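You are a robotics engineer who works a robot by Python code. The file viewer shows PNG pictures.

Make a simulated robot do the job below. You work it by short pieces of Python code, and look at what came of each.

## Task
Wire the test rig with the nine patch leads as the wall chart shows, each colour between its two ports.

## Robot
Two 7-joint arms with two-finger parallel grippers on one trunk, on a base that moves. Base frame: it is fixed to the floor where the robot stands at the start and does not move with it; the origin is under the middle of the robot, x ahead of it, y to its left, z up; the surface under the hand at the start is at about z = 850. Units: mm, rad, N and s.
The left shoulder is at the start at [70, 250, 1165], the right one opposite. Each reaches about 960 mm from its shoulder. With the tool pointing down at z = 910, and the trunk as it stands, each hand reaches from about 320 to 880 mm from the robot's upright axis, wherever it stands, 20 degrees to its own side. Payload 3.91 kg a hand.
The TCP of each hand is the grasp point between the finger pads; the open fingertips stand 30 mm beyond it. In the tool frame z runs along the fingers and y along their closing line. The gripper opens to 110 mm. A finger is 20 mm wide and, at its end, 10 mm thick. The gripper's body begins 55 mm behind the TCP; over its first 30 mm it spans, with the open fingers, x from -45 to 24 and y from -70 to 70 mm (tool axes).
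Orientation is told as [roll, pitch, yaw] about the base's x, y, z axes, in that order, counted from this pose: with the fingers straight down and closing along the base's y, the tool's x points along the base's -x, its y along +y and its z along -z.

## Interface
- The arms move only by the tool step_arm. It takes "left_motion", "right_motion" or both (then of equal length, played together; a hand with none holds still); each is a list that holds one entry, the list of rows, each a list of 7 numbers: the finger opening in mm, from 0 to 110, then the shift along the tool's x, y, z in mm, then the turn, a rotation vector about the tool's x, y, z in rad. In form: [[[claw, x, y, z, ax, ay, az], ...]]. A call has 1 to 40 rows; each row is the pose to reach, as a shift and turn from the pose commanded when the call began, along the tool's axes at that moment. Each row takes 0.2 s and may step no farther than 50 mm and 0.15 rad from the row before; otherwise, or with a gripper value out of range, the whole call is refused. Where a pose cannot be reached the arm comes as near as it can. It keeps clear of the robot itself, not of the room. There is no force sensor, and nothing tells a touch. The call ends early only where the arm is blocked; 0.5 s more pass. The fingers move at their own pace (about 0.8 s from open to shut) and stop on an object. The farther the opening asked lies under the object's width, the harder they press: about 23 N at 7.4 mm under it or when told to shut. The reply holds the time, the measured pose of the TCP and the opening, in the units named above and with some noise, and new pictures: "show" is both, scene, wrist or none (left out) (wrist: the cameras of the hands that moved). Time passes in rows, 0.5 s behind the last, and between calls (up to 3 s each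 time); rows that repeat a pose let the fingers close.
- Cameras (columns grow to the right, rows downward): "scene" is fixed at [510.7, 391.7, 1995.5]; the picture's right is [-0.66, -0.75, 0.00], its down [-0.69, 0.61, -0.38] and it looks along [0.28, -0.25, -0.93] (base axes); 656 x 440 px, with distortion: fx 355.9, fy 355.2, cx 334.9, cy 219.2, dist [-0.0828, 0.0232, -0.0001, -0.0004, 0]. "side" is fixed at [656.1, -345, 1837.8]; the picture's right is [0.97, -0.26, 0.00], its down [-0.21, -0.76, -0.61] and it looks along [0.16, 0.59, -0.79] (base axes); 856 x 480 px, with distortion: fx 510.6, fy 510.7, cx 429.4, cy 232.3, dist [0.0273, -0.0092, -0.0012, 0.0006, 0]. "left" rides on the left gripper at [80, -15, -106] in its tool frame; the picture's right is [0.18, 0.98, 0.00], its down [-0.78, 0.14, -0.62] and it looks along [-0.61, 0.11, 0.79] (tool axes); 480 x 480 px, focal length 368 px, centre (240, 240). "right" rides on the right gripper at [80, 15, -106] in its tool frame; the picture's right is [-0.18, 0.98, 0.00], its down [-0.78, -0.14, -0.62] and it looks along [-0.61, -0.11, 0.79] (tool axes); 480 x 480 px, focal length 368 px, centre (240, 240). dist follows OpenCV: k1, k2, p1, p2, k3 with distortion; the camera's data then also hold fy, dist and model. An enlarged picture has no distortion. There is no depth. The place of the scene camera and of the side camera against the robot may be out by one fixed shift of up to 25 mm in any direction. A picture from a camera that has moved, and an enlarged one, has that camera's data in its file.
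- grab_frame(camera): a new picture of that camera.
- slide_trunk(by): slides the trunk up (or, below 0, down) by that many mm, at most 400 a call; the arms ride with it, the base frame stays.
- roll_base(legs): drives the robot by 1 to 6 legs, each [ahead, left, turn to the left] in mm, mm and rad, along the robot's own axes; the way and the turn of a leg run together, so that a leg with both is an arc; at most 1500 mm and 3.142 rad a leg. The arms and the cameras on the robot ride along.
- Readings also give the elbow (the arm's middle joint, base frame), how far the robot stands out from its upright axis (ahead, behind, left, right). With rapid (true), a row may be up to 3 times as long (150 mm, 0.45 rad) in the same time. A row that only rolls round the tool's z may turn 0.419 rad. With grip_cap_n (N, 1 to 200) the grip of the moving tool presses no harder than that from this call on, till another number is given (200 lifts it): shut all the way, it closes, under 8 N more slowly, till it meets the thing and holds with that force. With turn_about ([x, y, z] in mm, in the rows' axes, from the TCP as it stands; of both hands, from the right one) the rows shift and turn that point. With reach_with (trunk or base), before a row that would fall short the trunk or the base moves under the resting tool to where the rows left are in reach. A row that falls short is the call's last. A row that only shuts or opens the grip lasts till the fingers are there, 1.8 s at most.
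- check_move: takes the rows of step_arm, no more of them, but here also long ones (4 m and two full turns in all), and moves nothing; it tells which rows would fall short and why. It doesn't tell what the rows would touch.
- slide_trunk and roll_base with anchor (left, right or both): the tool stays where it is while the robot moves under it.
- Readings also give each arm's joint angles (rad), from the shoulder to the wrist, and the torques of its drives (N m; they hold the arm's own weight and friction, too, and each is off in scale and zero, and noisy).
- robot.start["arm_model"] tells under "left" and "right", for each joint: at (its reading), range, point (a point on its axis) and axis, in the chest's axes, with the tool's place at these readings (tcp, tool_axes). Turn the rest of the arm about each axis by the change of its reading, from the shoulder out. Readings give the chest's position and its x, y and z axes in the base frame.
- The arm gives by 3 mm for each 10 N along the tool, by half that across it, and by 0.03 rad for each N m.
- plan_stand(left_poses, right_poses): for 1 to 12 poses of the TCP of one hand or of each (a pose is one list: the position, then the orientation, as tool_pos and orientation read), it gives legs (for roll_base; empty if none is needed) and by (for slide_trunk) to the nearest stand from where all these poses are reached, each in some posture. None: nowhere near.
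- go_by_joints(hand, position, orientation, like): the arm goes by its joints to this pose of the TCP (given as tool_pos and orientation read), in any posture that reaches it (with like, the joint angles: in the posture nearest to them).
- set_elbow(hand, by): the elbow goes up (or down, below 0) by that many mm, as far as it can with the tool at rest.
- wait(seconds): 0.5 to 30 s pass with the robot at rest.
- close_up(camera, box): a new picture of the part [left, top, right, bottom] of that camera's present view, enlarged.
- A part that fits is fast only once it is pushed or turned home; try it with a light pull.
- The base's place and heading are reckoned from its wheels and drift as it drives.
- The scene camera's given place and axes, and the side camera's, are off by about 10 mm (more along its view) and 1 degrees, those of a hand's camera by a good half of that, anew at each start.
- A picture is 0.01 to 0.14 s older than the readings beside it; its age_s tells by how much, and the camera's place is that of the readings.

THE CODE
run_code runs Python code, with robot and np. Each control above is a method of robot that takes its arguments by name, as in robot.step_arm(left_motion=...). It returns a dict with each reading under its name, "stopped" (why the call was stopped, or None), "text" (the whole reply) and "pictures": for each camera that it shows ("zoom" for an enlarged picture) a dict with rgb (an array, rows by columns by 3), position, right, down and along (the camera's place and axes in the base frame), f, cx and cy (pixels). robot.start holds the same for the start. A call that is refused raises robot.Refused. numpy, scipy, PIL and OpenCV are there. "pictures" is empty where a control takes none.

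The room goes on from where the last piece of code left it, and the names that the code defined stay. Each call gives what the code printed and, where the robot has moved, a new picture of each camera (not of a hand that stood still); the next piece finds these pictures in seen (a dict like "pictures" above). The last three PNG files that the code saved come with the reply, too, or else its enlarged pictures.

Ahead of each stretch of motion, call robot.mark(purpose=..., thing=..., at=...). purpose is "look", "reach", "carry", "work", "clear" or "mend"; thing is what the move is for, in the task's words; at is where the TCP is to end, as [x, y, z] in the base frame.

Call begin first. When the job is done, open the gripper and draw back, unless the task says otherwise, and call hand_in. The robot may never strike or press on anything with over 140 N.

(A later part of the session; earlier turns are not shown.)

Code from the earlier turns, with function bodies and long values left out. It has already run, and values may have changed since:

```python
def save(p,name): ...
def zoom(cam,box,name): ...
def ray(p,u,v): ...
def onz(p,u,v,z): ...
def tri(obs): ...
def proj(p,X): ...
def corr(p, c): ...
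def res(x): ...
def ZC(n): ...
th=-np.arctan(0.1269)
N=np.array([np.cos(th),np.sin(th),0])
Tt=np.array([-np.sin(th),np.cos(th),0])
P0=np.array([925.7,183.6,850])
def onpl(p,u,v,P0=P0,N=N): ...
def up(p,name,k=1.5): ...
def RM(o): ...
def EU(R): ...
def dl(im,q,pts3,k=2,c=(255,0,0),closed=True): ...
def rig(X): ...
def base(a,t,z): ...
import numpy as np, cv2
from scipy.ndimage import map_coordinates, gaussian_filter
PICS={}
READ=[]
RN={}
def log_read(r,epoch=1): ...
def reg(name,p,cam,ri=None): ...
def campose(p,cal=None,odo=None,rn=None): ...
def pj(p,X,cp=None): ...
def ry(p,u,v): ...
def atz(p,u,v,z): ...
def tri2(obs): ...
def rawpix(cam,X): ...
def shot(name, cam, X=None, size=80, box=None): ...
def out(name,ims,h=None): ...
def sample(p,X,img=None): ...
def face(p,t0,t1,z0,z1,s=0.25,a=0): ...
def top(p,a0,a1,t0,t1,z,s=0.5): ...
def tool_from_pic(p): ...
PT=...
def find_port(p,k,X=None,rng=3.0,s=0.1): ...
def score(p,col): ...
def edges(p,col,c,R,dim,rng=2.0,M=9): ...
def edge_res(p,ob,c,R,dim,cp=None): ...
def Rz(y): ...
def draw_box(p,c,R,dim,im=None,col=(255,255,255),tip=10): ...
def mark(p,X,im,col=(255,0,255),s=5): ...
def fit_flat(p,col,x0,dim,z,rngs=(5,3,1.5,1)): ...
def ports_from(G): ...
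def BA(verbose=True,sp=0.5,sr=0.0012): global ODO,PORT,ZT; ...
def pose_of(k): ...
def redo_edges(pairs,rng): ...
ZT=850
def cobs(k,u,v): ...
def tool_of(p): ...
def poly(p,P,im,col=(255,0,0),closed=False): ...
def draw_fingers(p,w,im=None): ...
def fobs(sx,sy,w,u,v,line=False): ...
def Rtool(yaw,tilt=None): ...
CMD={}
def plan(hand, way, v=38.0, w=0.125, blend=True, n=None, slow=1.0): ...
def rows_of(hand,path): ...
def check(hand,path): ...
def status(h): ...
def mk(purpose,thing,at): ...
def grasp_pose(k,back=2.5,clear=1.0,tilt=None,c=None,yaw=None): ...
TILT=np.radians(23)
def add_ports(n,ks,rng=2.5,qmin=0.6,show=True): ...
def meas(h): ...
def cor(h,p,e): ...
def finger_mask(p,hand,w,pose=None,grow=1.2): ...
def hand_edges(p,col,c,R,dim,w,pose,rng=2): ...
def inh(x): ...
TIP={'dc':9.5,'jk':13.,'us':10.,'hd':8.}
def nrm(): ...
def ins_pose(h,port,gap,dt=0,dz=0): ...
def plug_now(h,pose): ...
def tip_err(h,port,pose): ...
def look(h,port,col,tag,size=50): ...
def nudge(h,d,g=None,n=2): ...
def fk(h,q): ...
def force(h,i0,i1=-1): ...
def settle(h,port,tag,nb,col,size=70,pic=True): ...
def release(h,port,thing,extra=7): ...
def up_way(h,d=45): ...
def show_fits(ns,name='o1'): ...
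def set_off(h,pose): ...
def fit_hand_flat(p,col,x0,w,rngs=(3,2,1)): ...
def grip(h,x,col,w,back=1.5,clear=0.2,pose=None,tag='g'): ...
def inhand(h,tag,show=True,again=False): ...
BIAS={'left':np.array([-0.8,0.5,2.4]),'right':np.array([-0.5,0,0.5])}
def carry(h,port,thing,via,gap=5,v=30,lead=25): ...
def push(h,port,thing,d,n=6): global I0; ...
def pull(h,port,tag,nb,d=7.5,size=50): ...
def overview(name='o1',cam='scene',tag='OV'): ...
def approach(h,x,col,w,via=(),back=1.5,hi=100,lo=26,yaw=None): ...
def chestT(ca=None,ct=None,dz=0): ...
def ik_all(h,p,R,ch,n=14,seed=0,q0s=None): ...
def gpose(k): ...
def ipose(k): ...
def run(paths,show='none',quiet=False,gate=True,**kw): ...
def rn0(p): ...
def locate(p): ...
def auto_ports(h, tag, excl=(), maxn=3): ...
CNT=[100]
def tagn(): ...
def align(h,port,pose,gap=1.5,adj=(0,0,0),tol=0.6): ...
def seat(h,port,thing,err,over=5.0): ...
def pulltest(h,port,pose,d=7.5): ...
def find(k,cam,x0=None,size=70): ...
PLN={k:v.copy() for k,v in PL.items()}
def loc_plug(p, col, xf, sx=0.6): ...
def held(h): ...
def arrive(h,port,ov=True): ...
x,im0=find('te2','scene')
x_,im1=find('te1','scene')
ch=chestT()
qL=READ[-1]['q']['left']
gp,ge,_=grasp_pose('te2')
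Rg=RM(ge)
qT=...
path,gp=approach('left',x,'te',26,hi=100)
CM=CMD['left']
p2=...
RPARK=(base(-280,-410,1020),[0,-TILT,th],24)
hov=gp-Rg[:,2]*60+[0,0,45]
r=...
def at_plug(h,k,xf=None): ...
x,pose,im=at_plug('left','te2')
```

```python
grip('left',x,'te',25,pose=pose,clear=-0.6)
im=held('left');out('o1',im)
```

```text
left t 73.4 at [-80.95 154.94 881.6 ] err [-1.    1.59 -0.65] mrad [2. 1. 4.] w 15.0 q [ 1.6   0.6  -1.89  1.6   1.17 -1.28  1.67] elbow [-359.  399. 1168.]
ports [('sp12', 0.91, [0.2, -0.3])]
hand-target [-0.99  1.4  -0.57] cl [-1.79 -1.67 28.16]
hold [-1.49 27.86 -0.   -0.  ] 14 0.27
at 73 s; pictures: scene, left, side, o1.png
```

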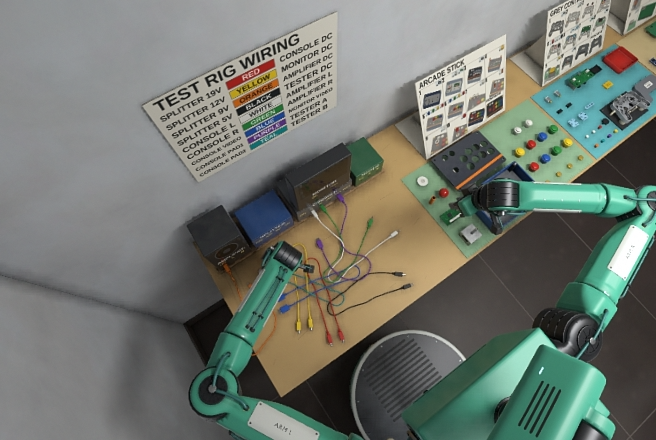

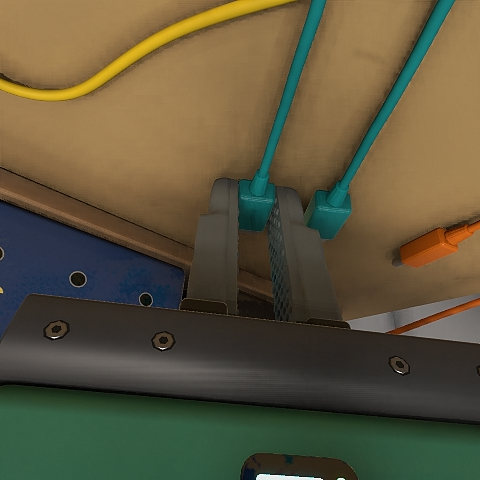

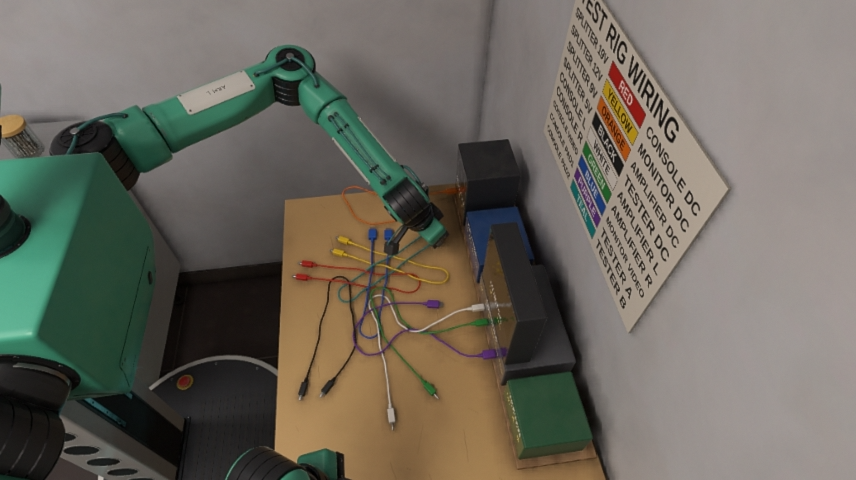

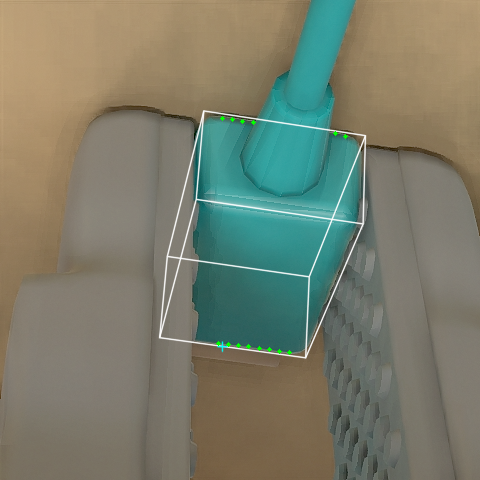

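```python
BIAS['left']=np.array([0.,1.0,0.5])
p0,R=CMD['left'];y0=EU(R)[2]
path,ip=carry('left','con_P2','teal lead',[(p0+[0,0,50]-N*8,y0-0.1),(base(-105,30,980),th-0.15),(base(-100,-140,975),th-0.2),(base(-88,-188,945),th)],gap=4,lead=22)
mk('carry','teal lead',ip);print(len(path));r=run({'left':path})
pose=arrive('left','con_P2',ov=False)
out('o2',shot('OV','side',box=[280,190,520,440]),600)
```

```text
21
left t 78.1 at [ -39.88 -190.13  912.6 ] err [ 0.37  0.4  -0.68] mrad [ 4. -3. -1.] w 15.0 q [ 1.57 -0.12 -1.81  0.99  1.32 -1.21  1.21] elbow [-301.  125. 1159.]
ports [('tes_DC', 0.91, [0.7, 0.3]), ('tes_A', 0.91, [0.6, 0.3]), ('con_V', 0.83, [0.5, 0.4])]
tip err [-4.21 -0.74 -1.4 ] [ 0.2  -0.16 -0.09]
true-cmd [-0.28  0.23 -0.99]
at 78 s; pictures: scene, left, side, o1.png, o2.png
```

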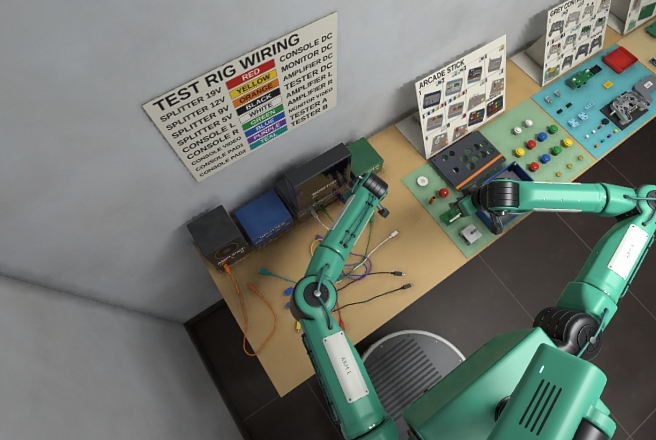

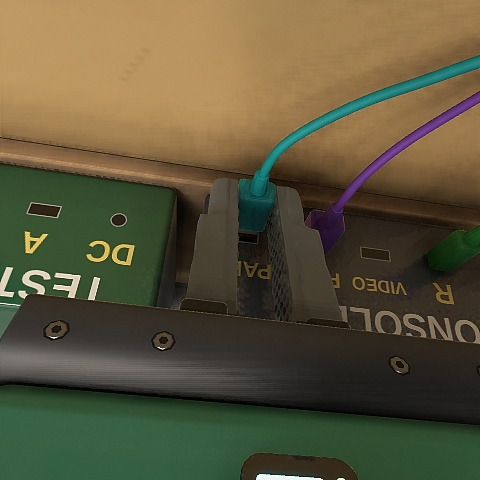

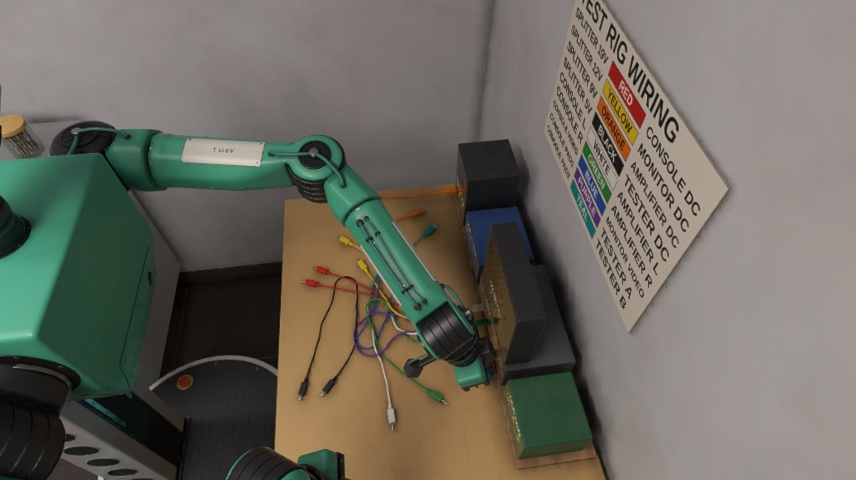

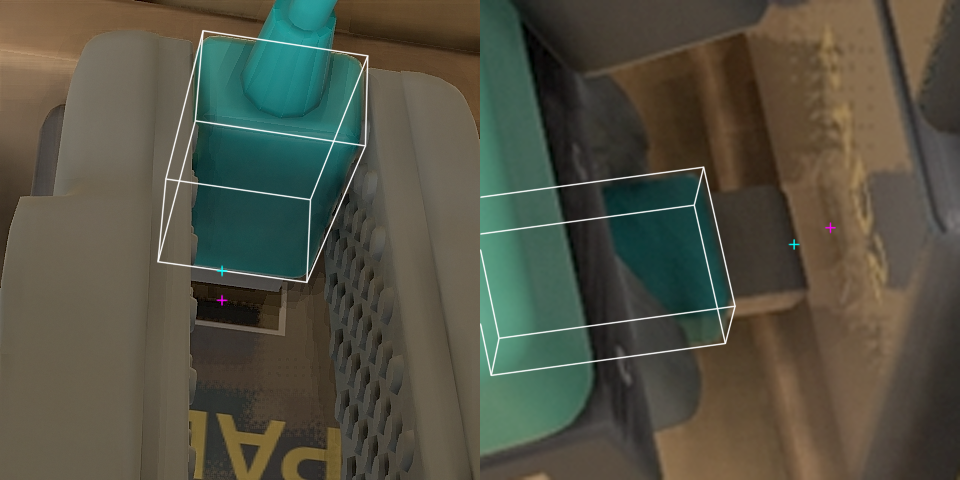

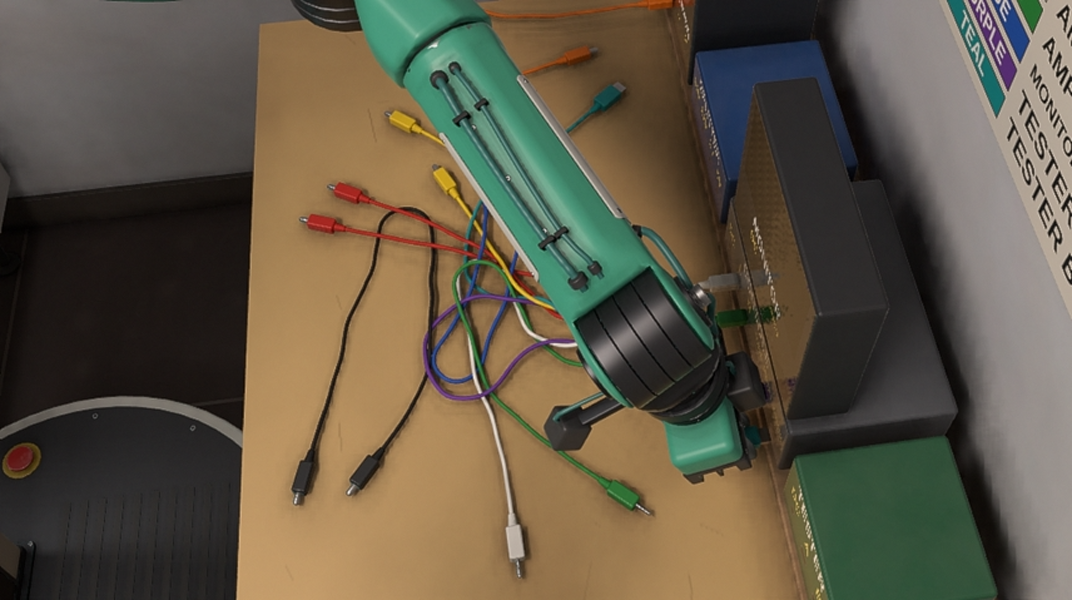

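```python
TIP['us']=9.
pose,err,ok=align('left','con_P2',pose,gap=1.5)
if ok:
    pose=seat('left','con_P2','teal lead',err)
    if tip_err('left','con_P2',pose)[0][0]>8: print(pulltest('left','con_P2',pose,7.5))
else: look('left','con_P2',None,tagn())
```

```text
ports [('tes_DC', 0.92, [-0.1, -0.9]), ('tes_A', 0.91, [-0.3, -0.8]), ('con_V', 0.85, [0.2, -0.9])]
at mouth [-1.62 -0.86  0.21]
left t 80.2 at [ -27.54 -191.29  913.3 ] err [-5.31 -2.42 -1.18] mrad [ 5. 14. -2.] w 15.0 q [ 1.55 -0.15 -1.79  0.89  1.34 -1.21  1.13] elbow [-303.  113. 1154.]
force [16.2  -2.37  3.61]
ports [('tes_DC', 0.91, [-0.1, -0.6]), ('tes_A', 0.91, [-0.1, -0.6]), ('con_V', 0.83, [-0.2, -0.6])]
tip err [ 9.23 -0.29 -0.53] [ 0.34  0.85 -0.1 ]
true-cmd [-4.72 -1.   -0.73]
ports [('tes_DC', 0.91, [-0.4, -0.3]), ('tes_A', 0.92, [-0.6, -0.3]), ('con_V', 0.84, [-0.2, -0.3])]
pull force [-2.03  0.53 -1.59] depth 9.2 -> 9.2 true-cmd [ 2.25 -0.74 -1.25]
True
at 81 s; pictures: scene, left, side, o1.png
```

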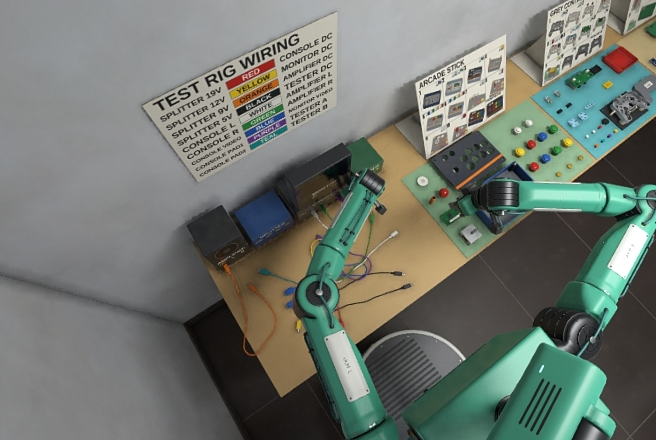

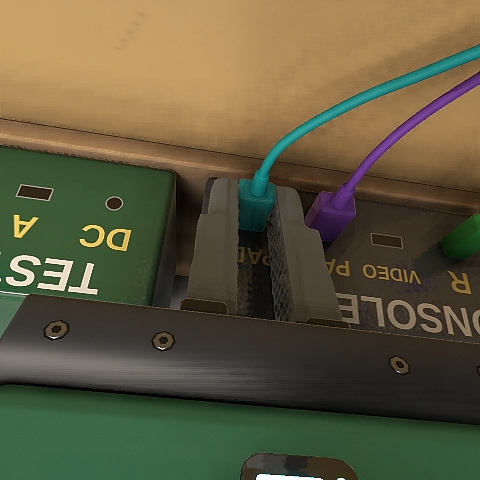

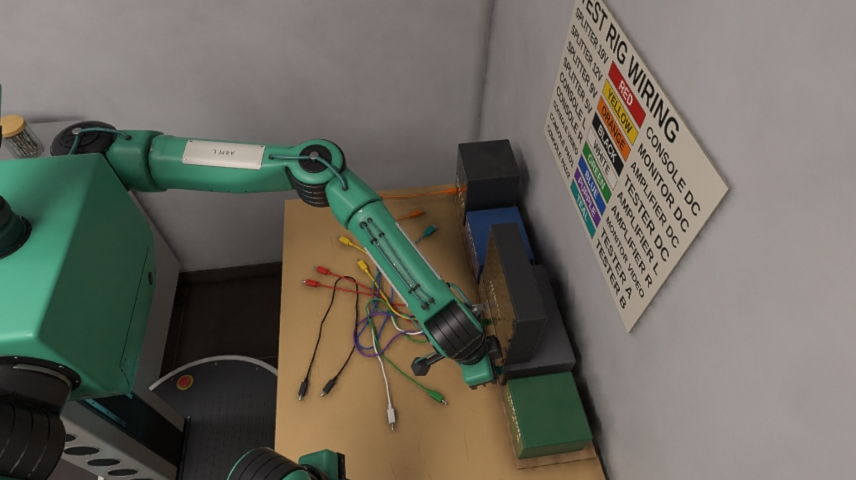

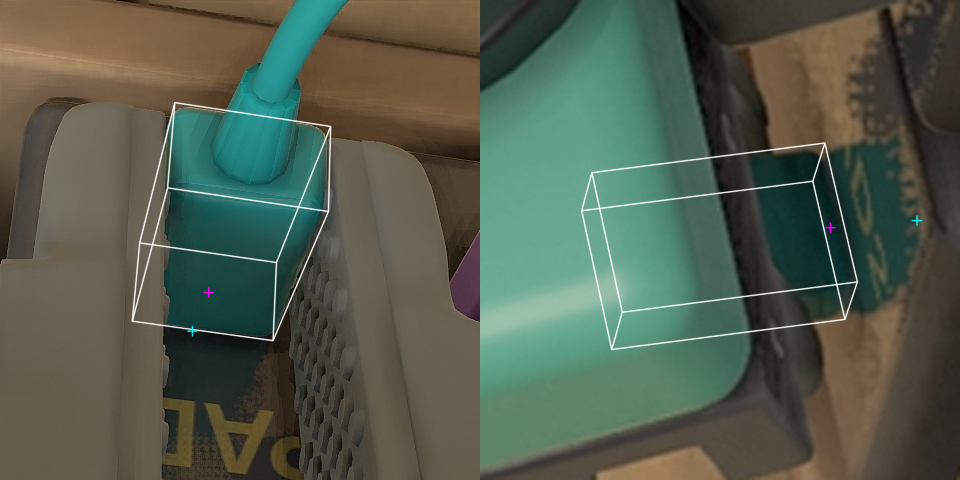

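```python
def rawpt(cam,u,v,z=None):
    p=PICS[cam+'0']; x=(u-p['cx'])/p['f'];y=(v-p['cy'])/p['f'];x0,y0=x,y
    for i in range(8): r2=x*x+y*y;k=1+p['dist'][0]*r2+p['dist'][1]*r2*r2;x=x0/k;y=y0/k
    return atz(p,p['cx']+p['f']*x,p['cy']+p['f']*y,ZT+5 if z is None else z)
def guess(a,b): d=b-a; return np.r_[a[:2],np.arctan2(d[1],d[0])]
x,im0=find('gr2','side',guess(rawpt('side',437,397),rawpt('side',448,403)))
x_,im1=find('wh2','side');out('o1',[im0,im1])
out('o2',shot('OV','scene',box=[255,215,395,345]),600)
```

```text
gr [-128.05 -211.35  856.54] yaw -42.1 moved [-1.16  1.78] n 51 res 0.36
wh [-216.89 -237.07  856.54] yaw -88.4 moved [-0.02  0.01] n 50 res 0.9
at 81 s; pictures: o1.png, o2.png
```

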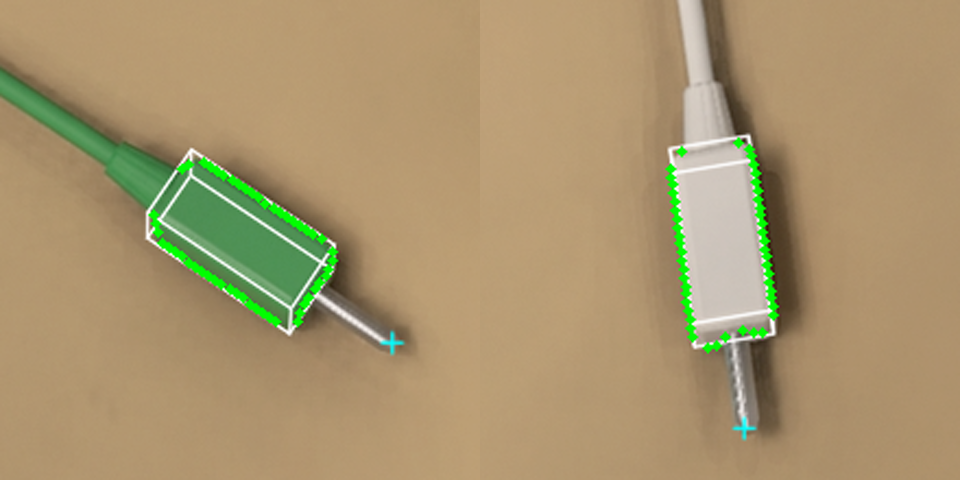

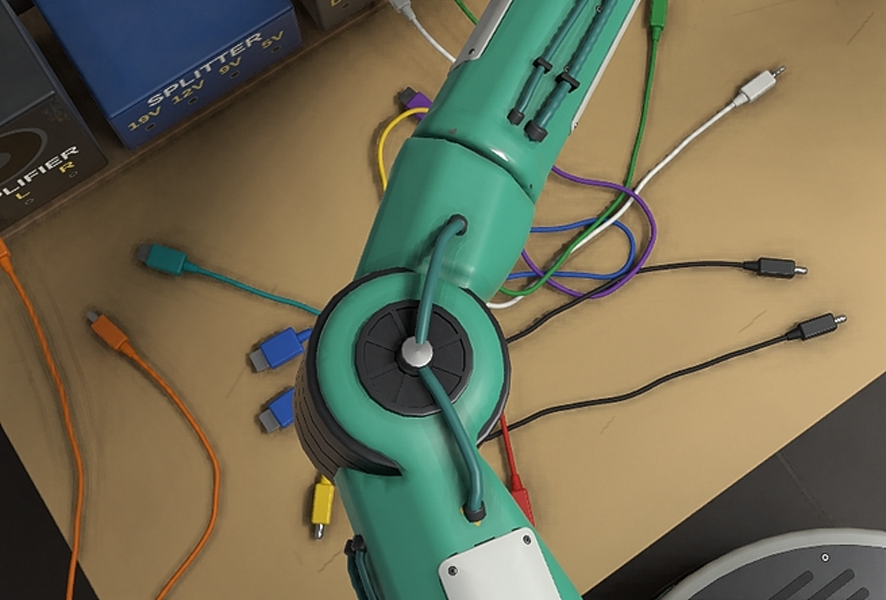

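```python
release('left','con_P2','teal lead',6.5)
path,gp=approach('left',PLN['gr2'],'gr',24,via=[up_way('left',50)],hi=70)
mk('reach','green lead',gp);r=run({'left':path})
x,pose,im0=at_plug('left','gr2')
assert np.linalg.norm(x[:2]-PLN['gr2'][:2])<2.5
grip('left',x,'gr',22,pose=pose,clear=-0.4)
im=held('left');out('o1',[im0,im])
```

```text
left t 84.6 at [-145.09 -196.73  907.  ] err [-0.01 -0.74 -0.02] mrad [ 3. -2.  3.] w 23.6 q [ 1.57  0.08 -1.78  1.45  1.32 -1.05  0.74] elbow [-298.  205. 1161.]
gr [-128.82 -210.55  856.54] yaw -42.0 moved [-0.66  0.89] n 50 res 0.73
plug [-127.85 -211.18  856.54] -41.2 rn [-0.17  0.68  1.17] true-cmd [-0.1  -1.68  0.48]
left t 86.2 at [-137.85 -202.16  881.6 ] err [-0.67 -0.91 -0.41] mrad [ 3. -2. -1.] w 11.1 q [ 1.54  0.06 -1.81  1.4   1.31 -1.01  0.73] elbow [-298.  195. 1148.]
ports []
hand-target [-0.32  1.14 -0.66] cl [-2.5  -0.59 28.56]
hold [-2.36 28.57  0.    0.  ] 5 0.06
at 86 s; pictures: scene, left, side, o1.png
```

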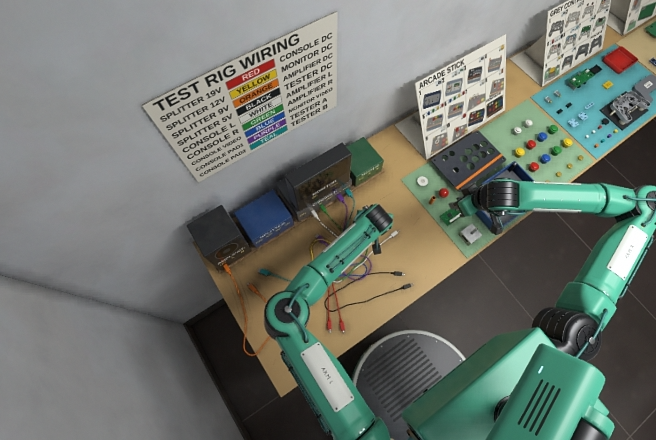

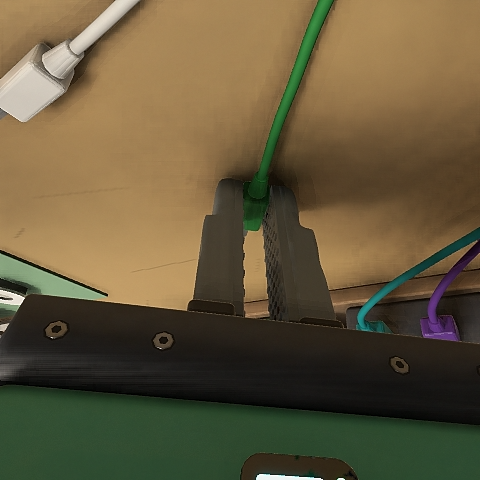

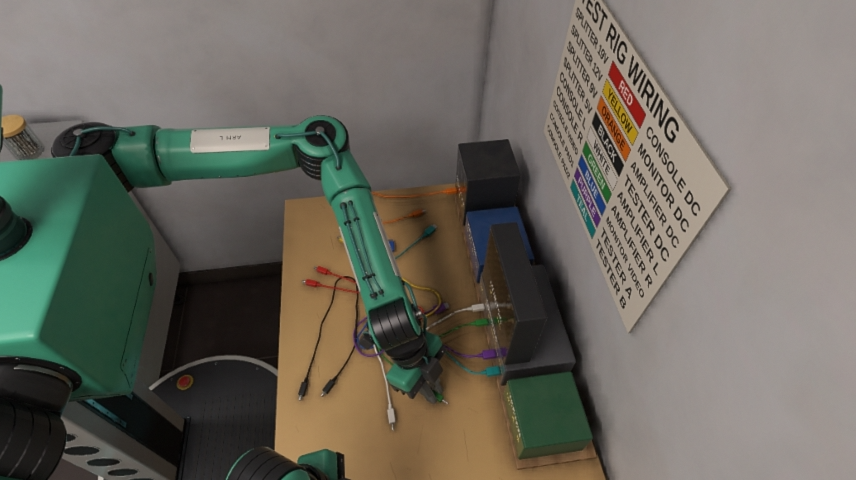

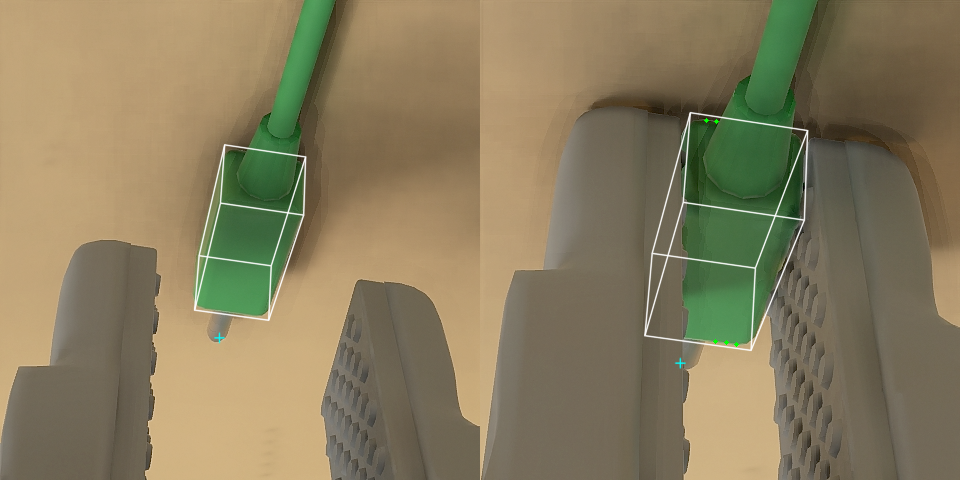

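```python
BIAS['left']=np.array([0.,-0.5,-0.3])
p0,R=CMD['left'];y0=EU(R)[2]
path,ip=carry('left','amp_R','green lead',[(p0+[0,0,60]+Tt*5,y0),(base(-140,-80,1000),th-0.1),(base(-125,90,985),th+0.35),(base(-98,205,945),th+0.12)],gap=4,lead=22)
mk('carry','green lead',ip);print(len(path));r=run({'left':path})
pose=arrive('left','amp_R')
```

```text
23
left t 91.3 at [-50.3  213.67 913.5 ] err [-1.94  0.64 -0.82] mrad [-2.  1. -0.] w 11.0 q [ 1.66  0.76 -1.88  1.56  1.31 -1.04  0.92] elbow [-396.  453. 1182.]
ports [('sp19', 0.91, [0.4, -0.2]), ('sp12', 0.91, [0.3, -0.1])]
tip err [-5.09  0.85 -0.39] [-0.11  0.01 -0.02]
true-cmd [-1.09  0.41 -0.68]
at 91 s; pictures: scene, left, side, o1.png, o2.png
```

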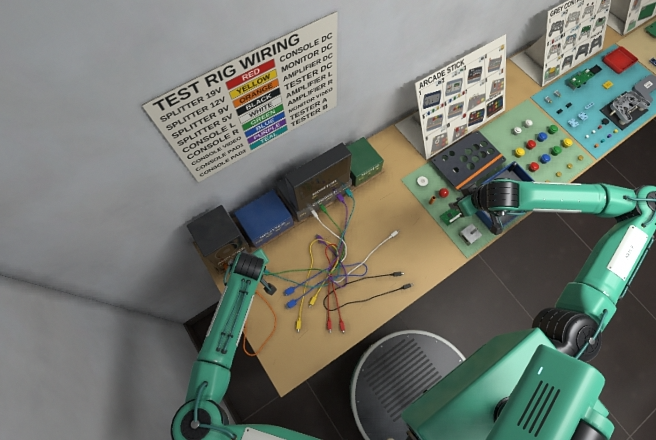

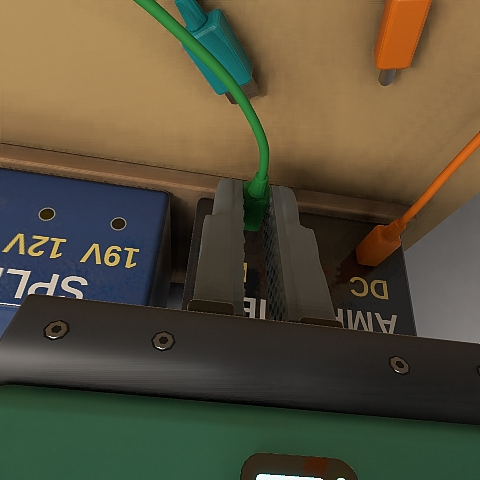

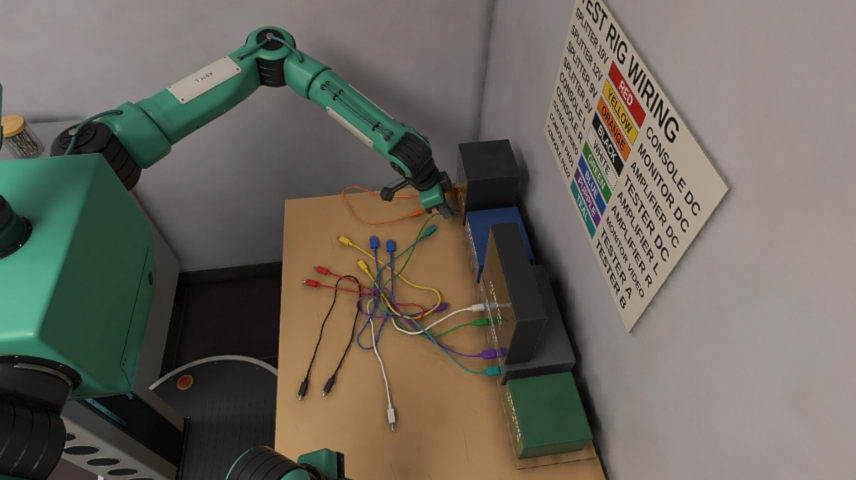

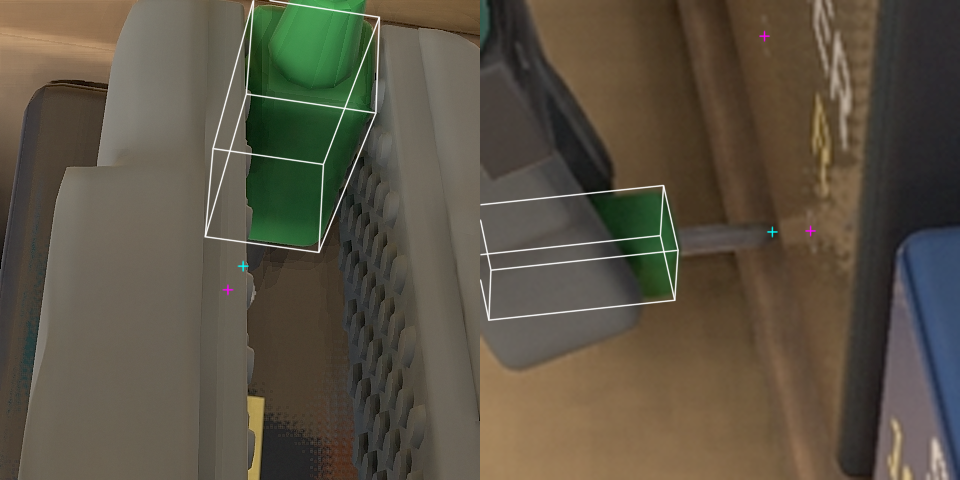

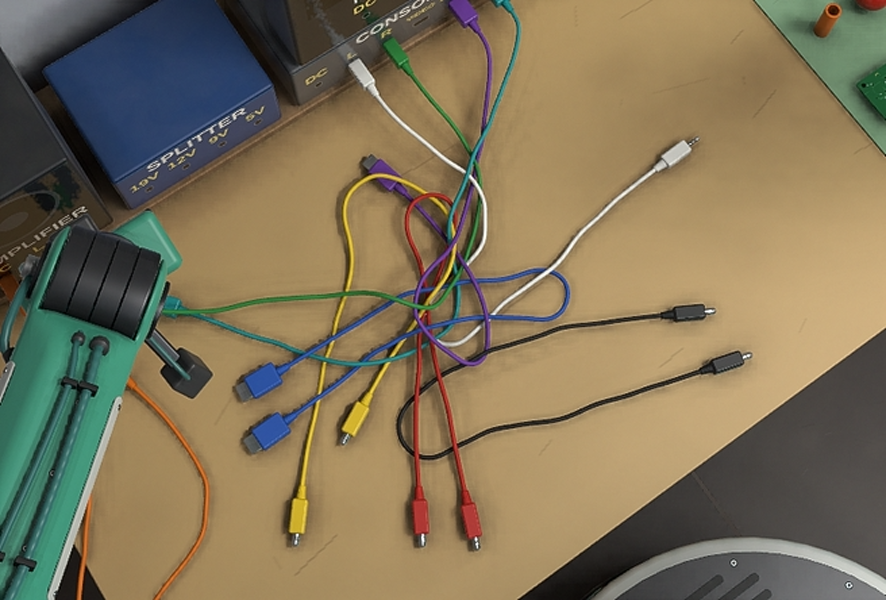

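```python
def finish(h,port,thing,pose,adj=(0,0,0),gap=1.5,d=7.5,over=5.0):
    pose,err,ok=align(h,port,pose,gap=gap,adj=np.array(adj))
    if not ok: look(h,port,None,tagn()); print('NOT ALIGNED'); return False
    pose=seat(h,port,thing,err,over)
    if tip_err(h,port,pose)[0][0]<TIP[PT[port]]-1.2: print('NOT HOME'); return False
    return pulltest(h,port,pose,d)
print(finish('left','amp_R','green lead',pose,adj=(-0.3,-0.1,-0.4)))
```

```text
ports [('sp19', 0.91, [0.0, -0.2]), ('sp12', 0.9, [-0.0, -0.2])]
at mouth [-0.75 -0.33 -0.62]
left t 93.6 at [-29.38 212.49 914.6 ] err [-4.67 -0.2  -1.13] mrad [-1. 15. -4.] w 11.0 q [ 1.64  0.72 -1.86  1.47  1.35 -1.05  0.84] elbow [-384.  439. 1179.]
force [14.89  4.74  4.1 ]
ports [('sp19', 0.9, [0.3, -0.0]), ('sp12', 0.9, [0.4, -0.0])]
tip err [14.41 -0.1  -0.26] [-0.17  0.84 -0.33]
true-cmd [-4.86  0.11 -1.39]
ports [('sp19', 0.91, [0.2, 0.0]), ('sp12', 0.91, [0.2, -0.0])]
pull force [-1.13  1.95  2.7 ] depth 14.4 -> 14.1 true-cmd [ 2.03  0.16 -1.5 ]
True
at 94 s; pictures: scene, left, side, o1.png
```

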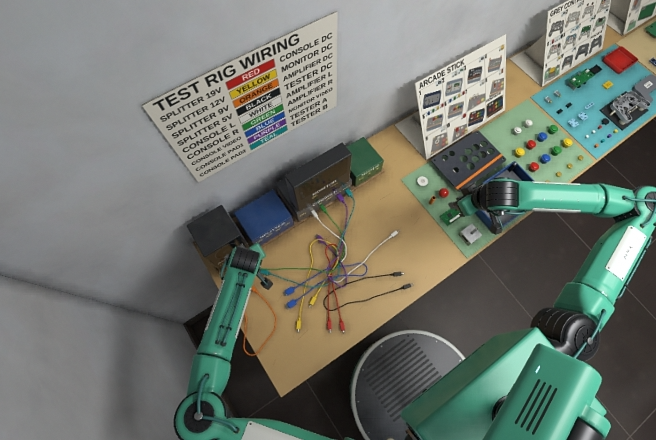

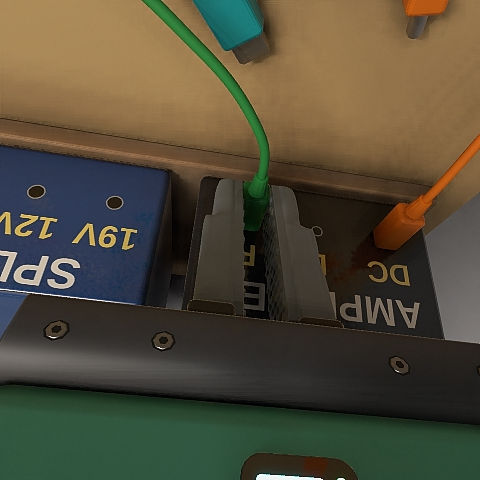

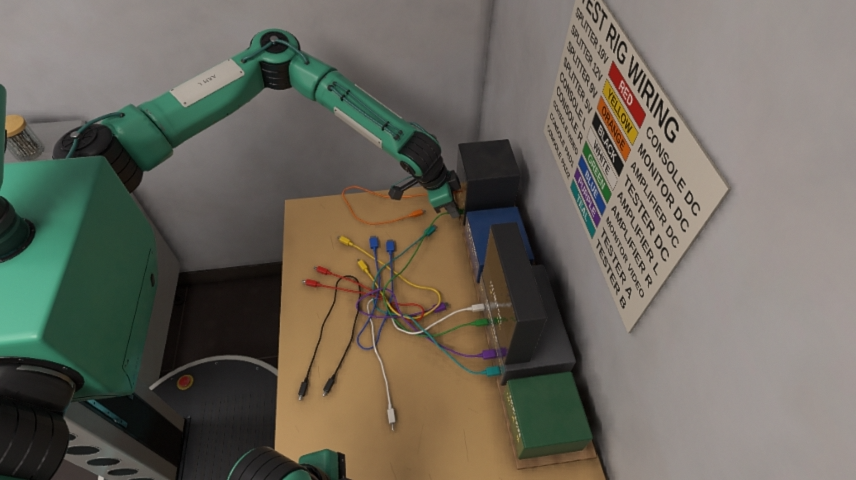

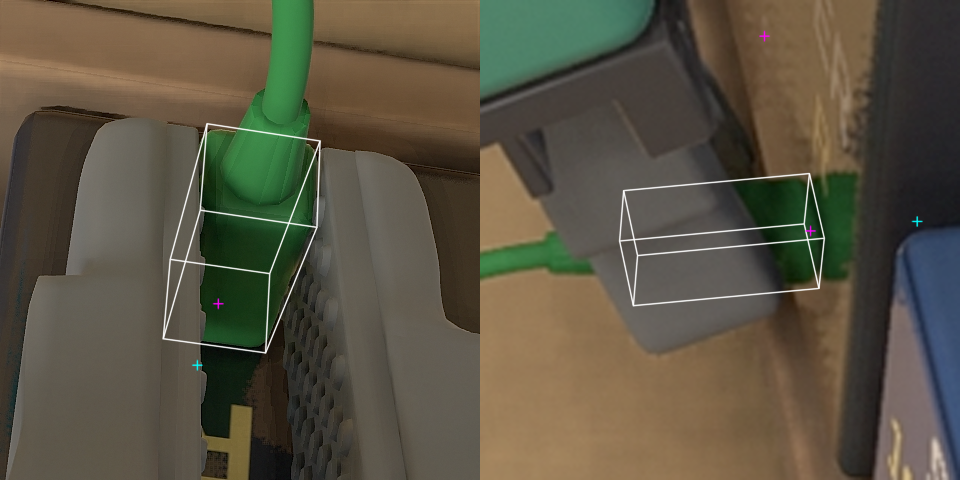

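```python
x,im0=find('te1','side')
s=shot('Sg','side',np.r_[x[:2],ZT+15],130); l=reg('Lg',robot.grab_frame(camera='left')['pictures']['left'],'left')
def trace(p,col,X):
    uv=pj(p,X); return map_coordinates(score(p,col),[uv[...,1]-.5,uv[...,0]-.5],order=1,cval=-1)
for a_ in range(-50,-135,-10):
    TT,ZZ=np.meshgrid(np.arange(120,230,0.5),np.arange(852,895,0.5));X=P0+a_*N+TT[...,None]*Tt;X[...,2]=ZZ
    m=np.minimum(trace(s,'gr',X),trace(l,'gr',X))>0.2
    if m.any(): print(a_,TT[m].mean().round(1),ZZ[m].mean().round(1),m.sum())
out('o1',[im0,s])
```

```text
te [-85.06 190.14 856.46] yaw 41.1 moved [3.77 0.24] n 46 res 0.77
-50 211.5 889.0 69
-60 207.8 887.7 63
-70 200.3 885.0 73
-80 189.7 882.4 87
-90 176.3 880.4 85
at 94 s; pictures: o1.png
```

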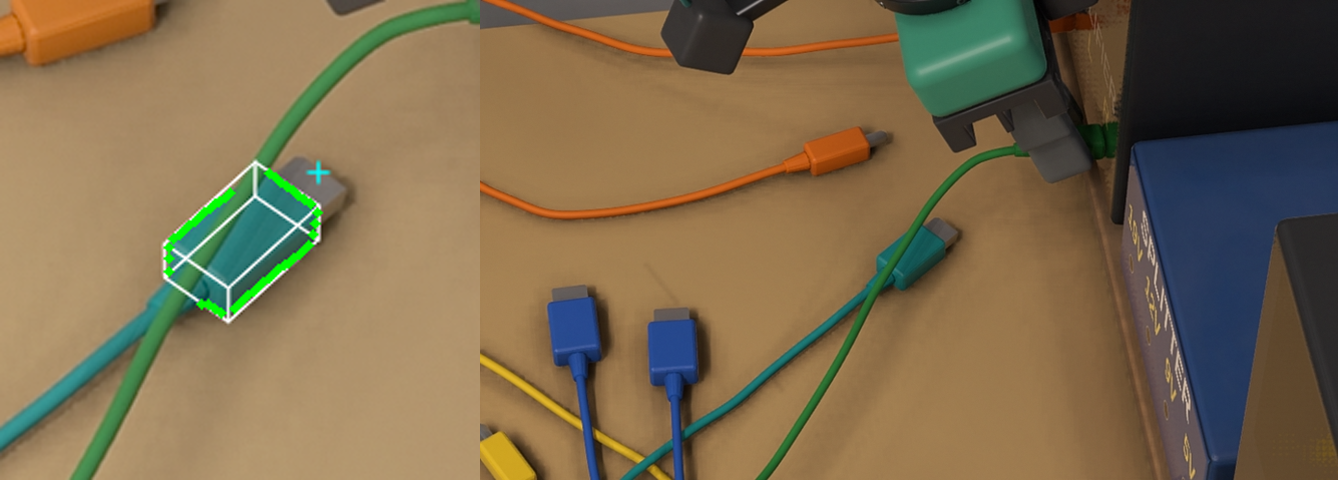

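```python
LPARK=(base(-200,400,1040),[0,-TILT,th],24)
release('left','amp_R','green lead')
pl=plan('left',[up_way('left',55),(base(-130,310,1030),[0,-TILT,th],24),LPARK])
x=PLN['te1'];gp,ge,_=grasp_pose(None,clear=0.2,c=np.r_[x[:2],ZT+5.1],yaw=x[2]);Rg=RM(ge);lf=Rz(x[2])[:,1]
pr=plan('right',[(base(-200,-60,1030),[0,-TILT,th+0.3],22),(gp+lf*22-Rg[:,2]*70+[0,0,30],ge,22),(gp+lf*25-Rg[:,2]*48,ge,22)])
print(len(pl),len(pr))
mk('reach','teal lead',gp);r=run({'left':pl,'right':pr})
x,pose,im=at_plug('right','te1');out('o1',im)
```

```text
11 21
left t 100.2 at [-201.01  401.99 1040.7 ] err [-1.01  1.99  0.7 ] mrad [-1.  1. -3.] w 24.2 q [ 1.94  1.36 -1.83  1.93  1.46 -1.3   0.58] elbow [-600.  576. 1191.]
right t 100.2 at [-126.2   189.02  925.2 ] err [-0.17  1.4  -2.07] mrad [-2.  6.  1.] w 23.0 q [ 1.58 -0.21 -1.75  1.08 -1.71  1.09 -2.5 ] elbow [-309. -206. 1156.]
te [-83.63 189.34 856.46] yaw 33.8 moved [ 1.32 -0.97] n 41 res 2.44
plug [-83.84 189.98 856.46] 35.8 rn [-1.73  0.25  0.75] true-cmd [-0.48  1.65 -0.87]
at 100 s; pictures: scene, right, left, side, o1.png
```

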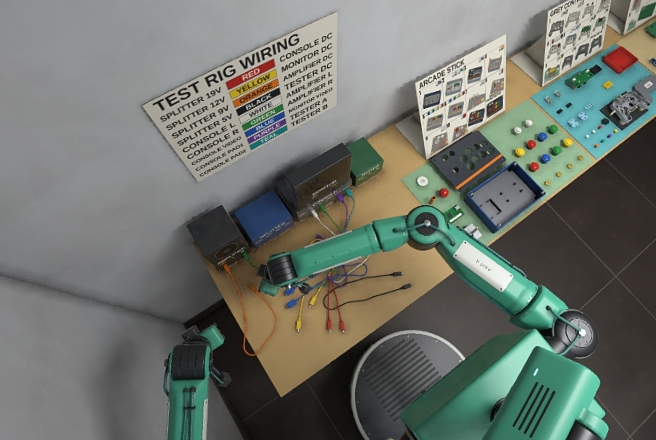

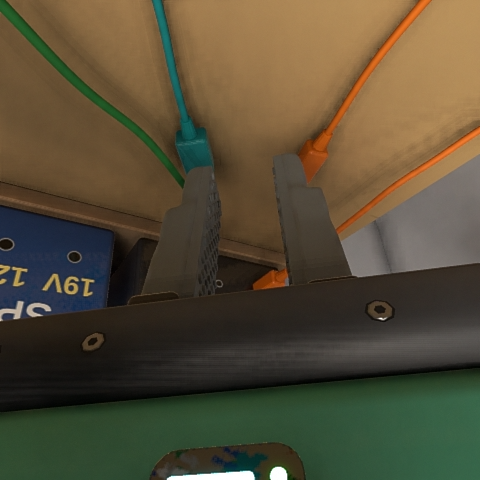

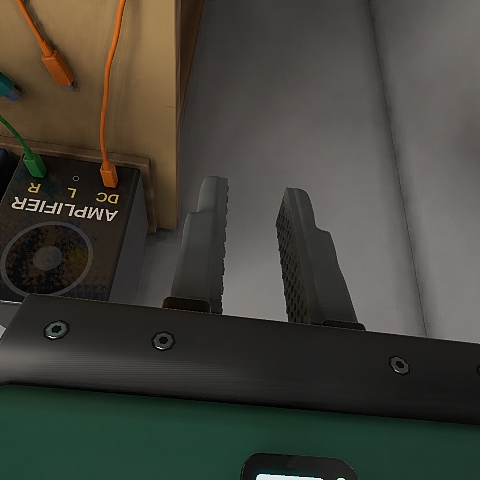

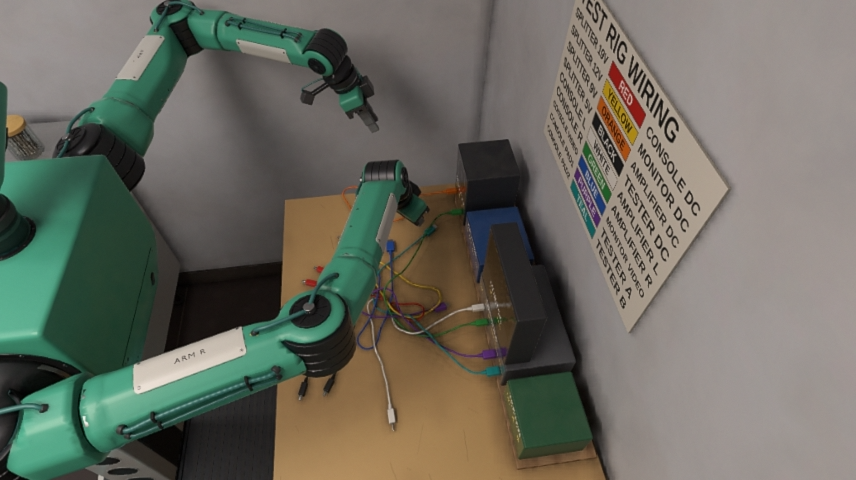

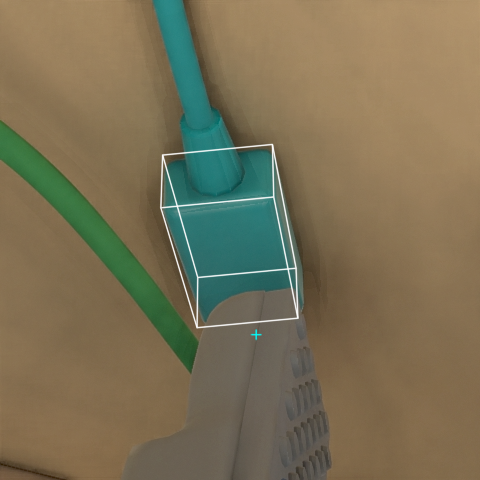

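```python
p_=PICS['T%d'%CNT[0]];RN['right',p_['ri']]=rn0(p_);set_off('right',tool_of(p_))
x=PLN['te1']
p,e=cor('right',gp,ge);up_=-Rg[:,2]
run({'right':plan('right',[(p+lf*24+up_*20,e,22),(p+lf*12+up_*15,e,22),(p+up_*14,e,22)],v=18)})
x,pose,im=at_plug('right','te1');out('o1',im)
```

```text
right t 101.7 at [-100.49  177.86  897.4 ] err [-0.35  1.89 -0.42] mrad [-3.  2.  2.] w 22.7 q [ 1.53 -0.21 -1.76  1.   -1.72  1.04 -2.57] elbow [-304. -208. 1137.]
te [-83.52 190.03 856.46] yaw 37.7 moved [ 1.51 -0.3 ] n 60 res 0.56
plug [-84.24 190.18 856.46] 38.7 rn [-1.59  0.27 -0.11] true-cmd [-0.13  1.77 -0.09]
at 102 s; pictures: scene, right, side, o1.png
```

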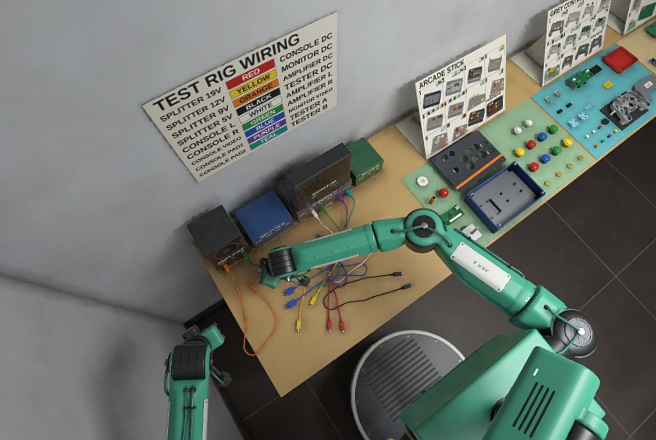

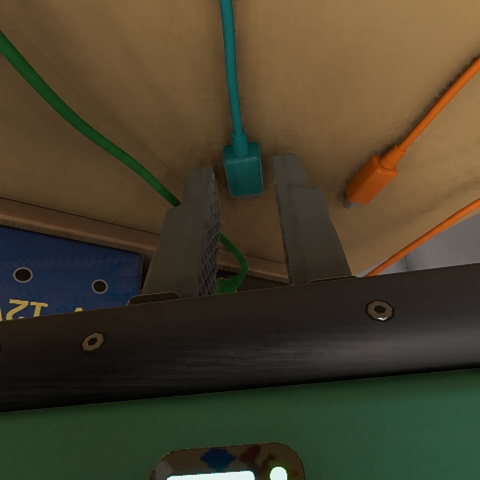

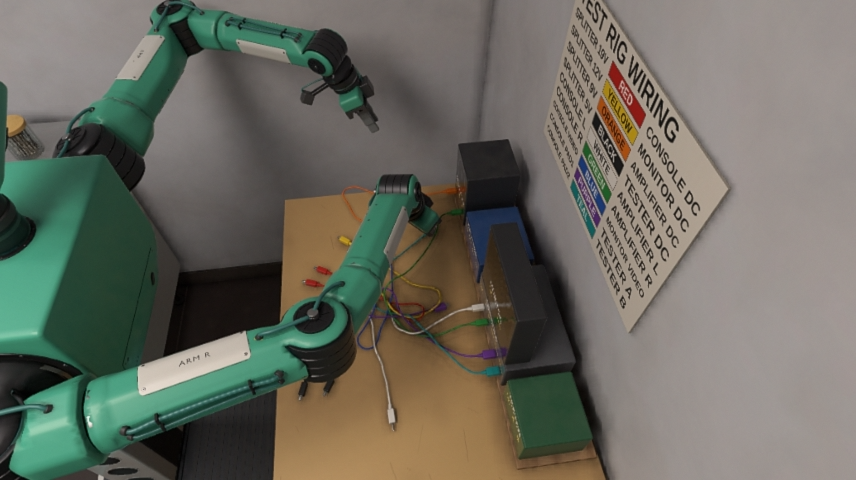

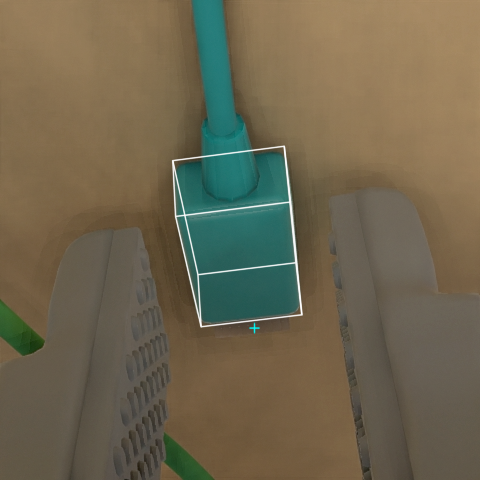

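```python
grip('right',x,'te',22,pose=pose,clear=-0.4)
im=held('right')
assert 14<READ[-1]['w']['right']<16
p0,R=CMD['right'];y0=EU(R)[2]
path=plan('right',[(p0-R[:,2]*55,[0,-TILT,y0],0),(base(-140,60,995),[0,-TILT,th+0.1],0),(base(-125,-110,990),[0,-TILT,th-0.3],0),(base(-105,-240,965),[0,-TILT,th-0.35],0)],v=30)
mk('carry','teal lead',ins_pose('right','tes_B',4)[0]);r=run({'right':path})
out('o1',im);out('o2',shot('OV','scene',box=[255,190,425,345]),700)
```

```text
right t 103.5 at [-93.37 182.09 883.2 ] err [0.54 1.54 0.62] mrad [-2.  0. -2.] w 15.1 q [ 1.51 -0.23 -1.78  0.94 -1.73  1.03 -2.55] elbow [-313. -196. 1130.]
ports [('sp12', 0.9, [0.1, 1.6])]
hand-target [ 1.18 -0.62  0.11] cl [-0.75  1.2  28.76]
hold [-0.6  28.69  0.    0.  ] 17 0.04
right t 108.2 at [-104.86 -238.1   966.2 ] err [0.14 1.9  1.2 ] mrad [-2.  5.  2.] w 15.0 q [ 1.79  0.61 -1.9   1.74 -1.84  1.31 -1.61] elbow [-364. -523. 1226.]
at 109 s; pictures: scene, right, side, o1.png, o2.png
```

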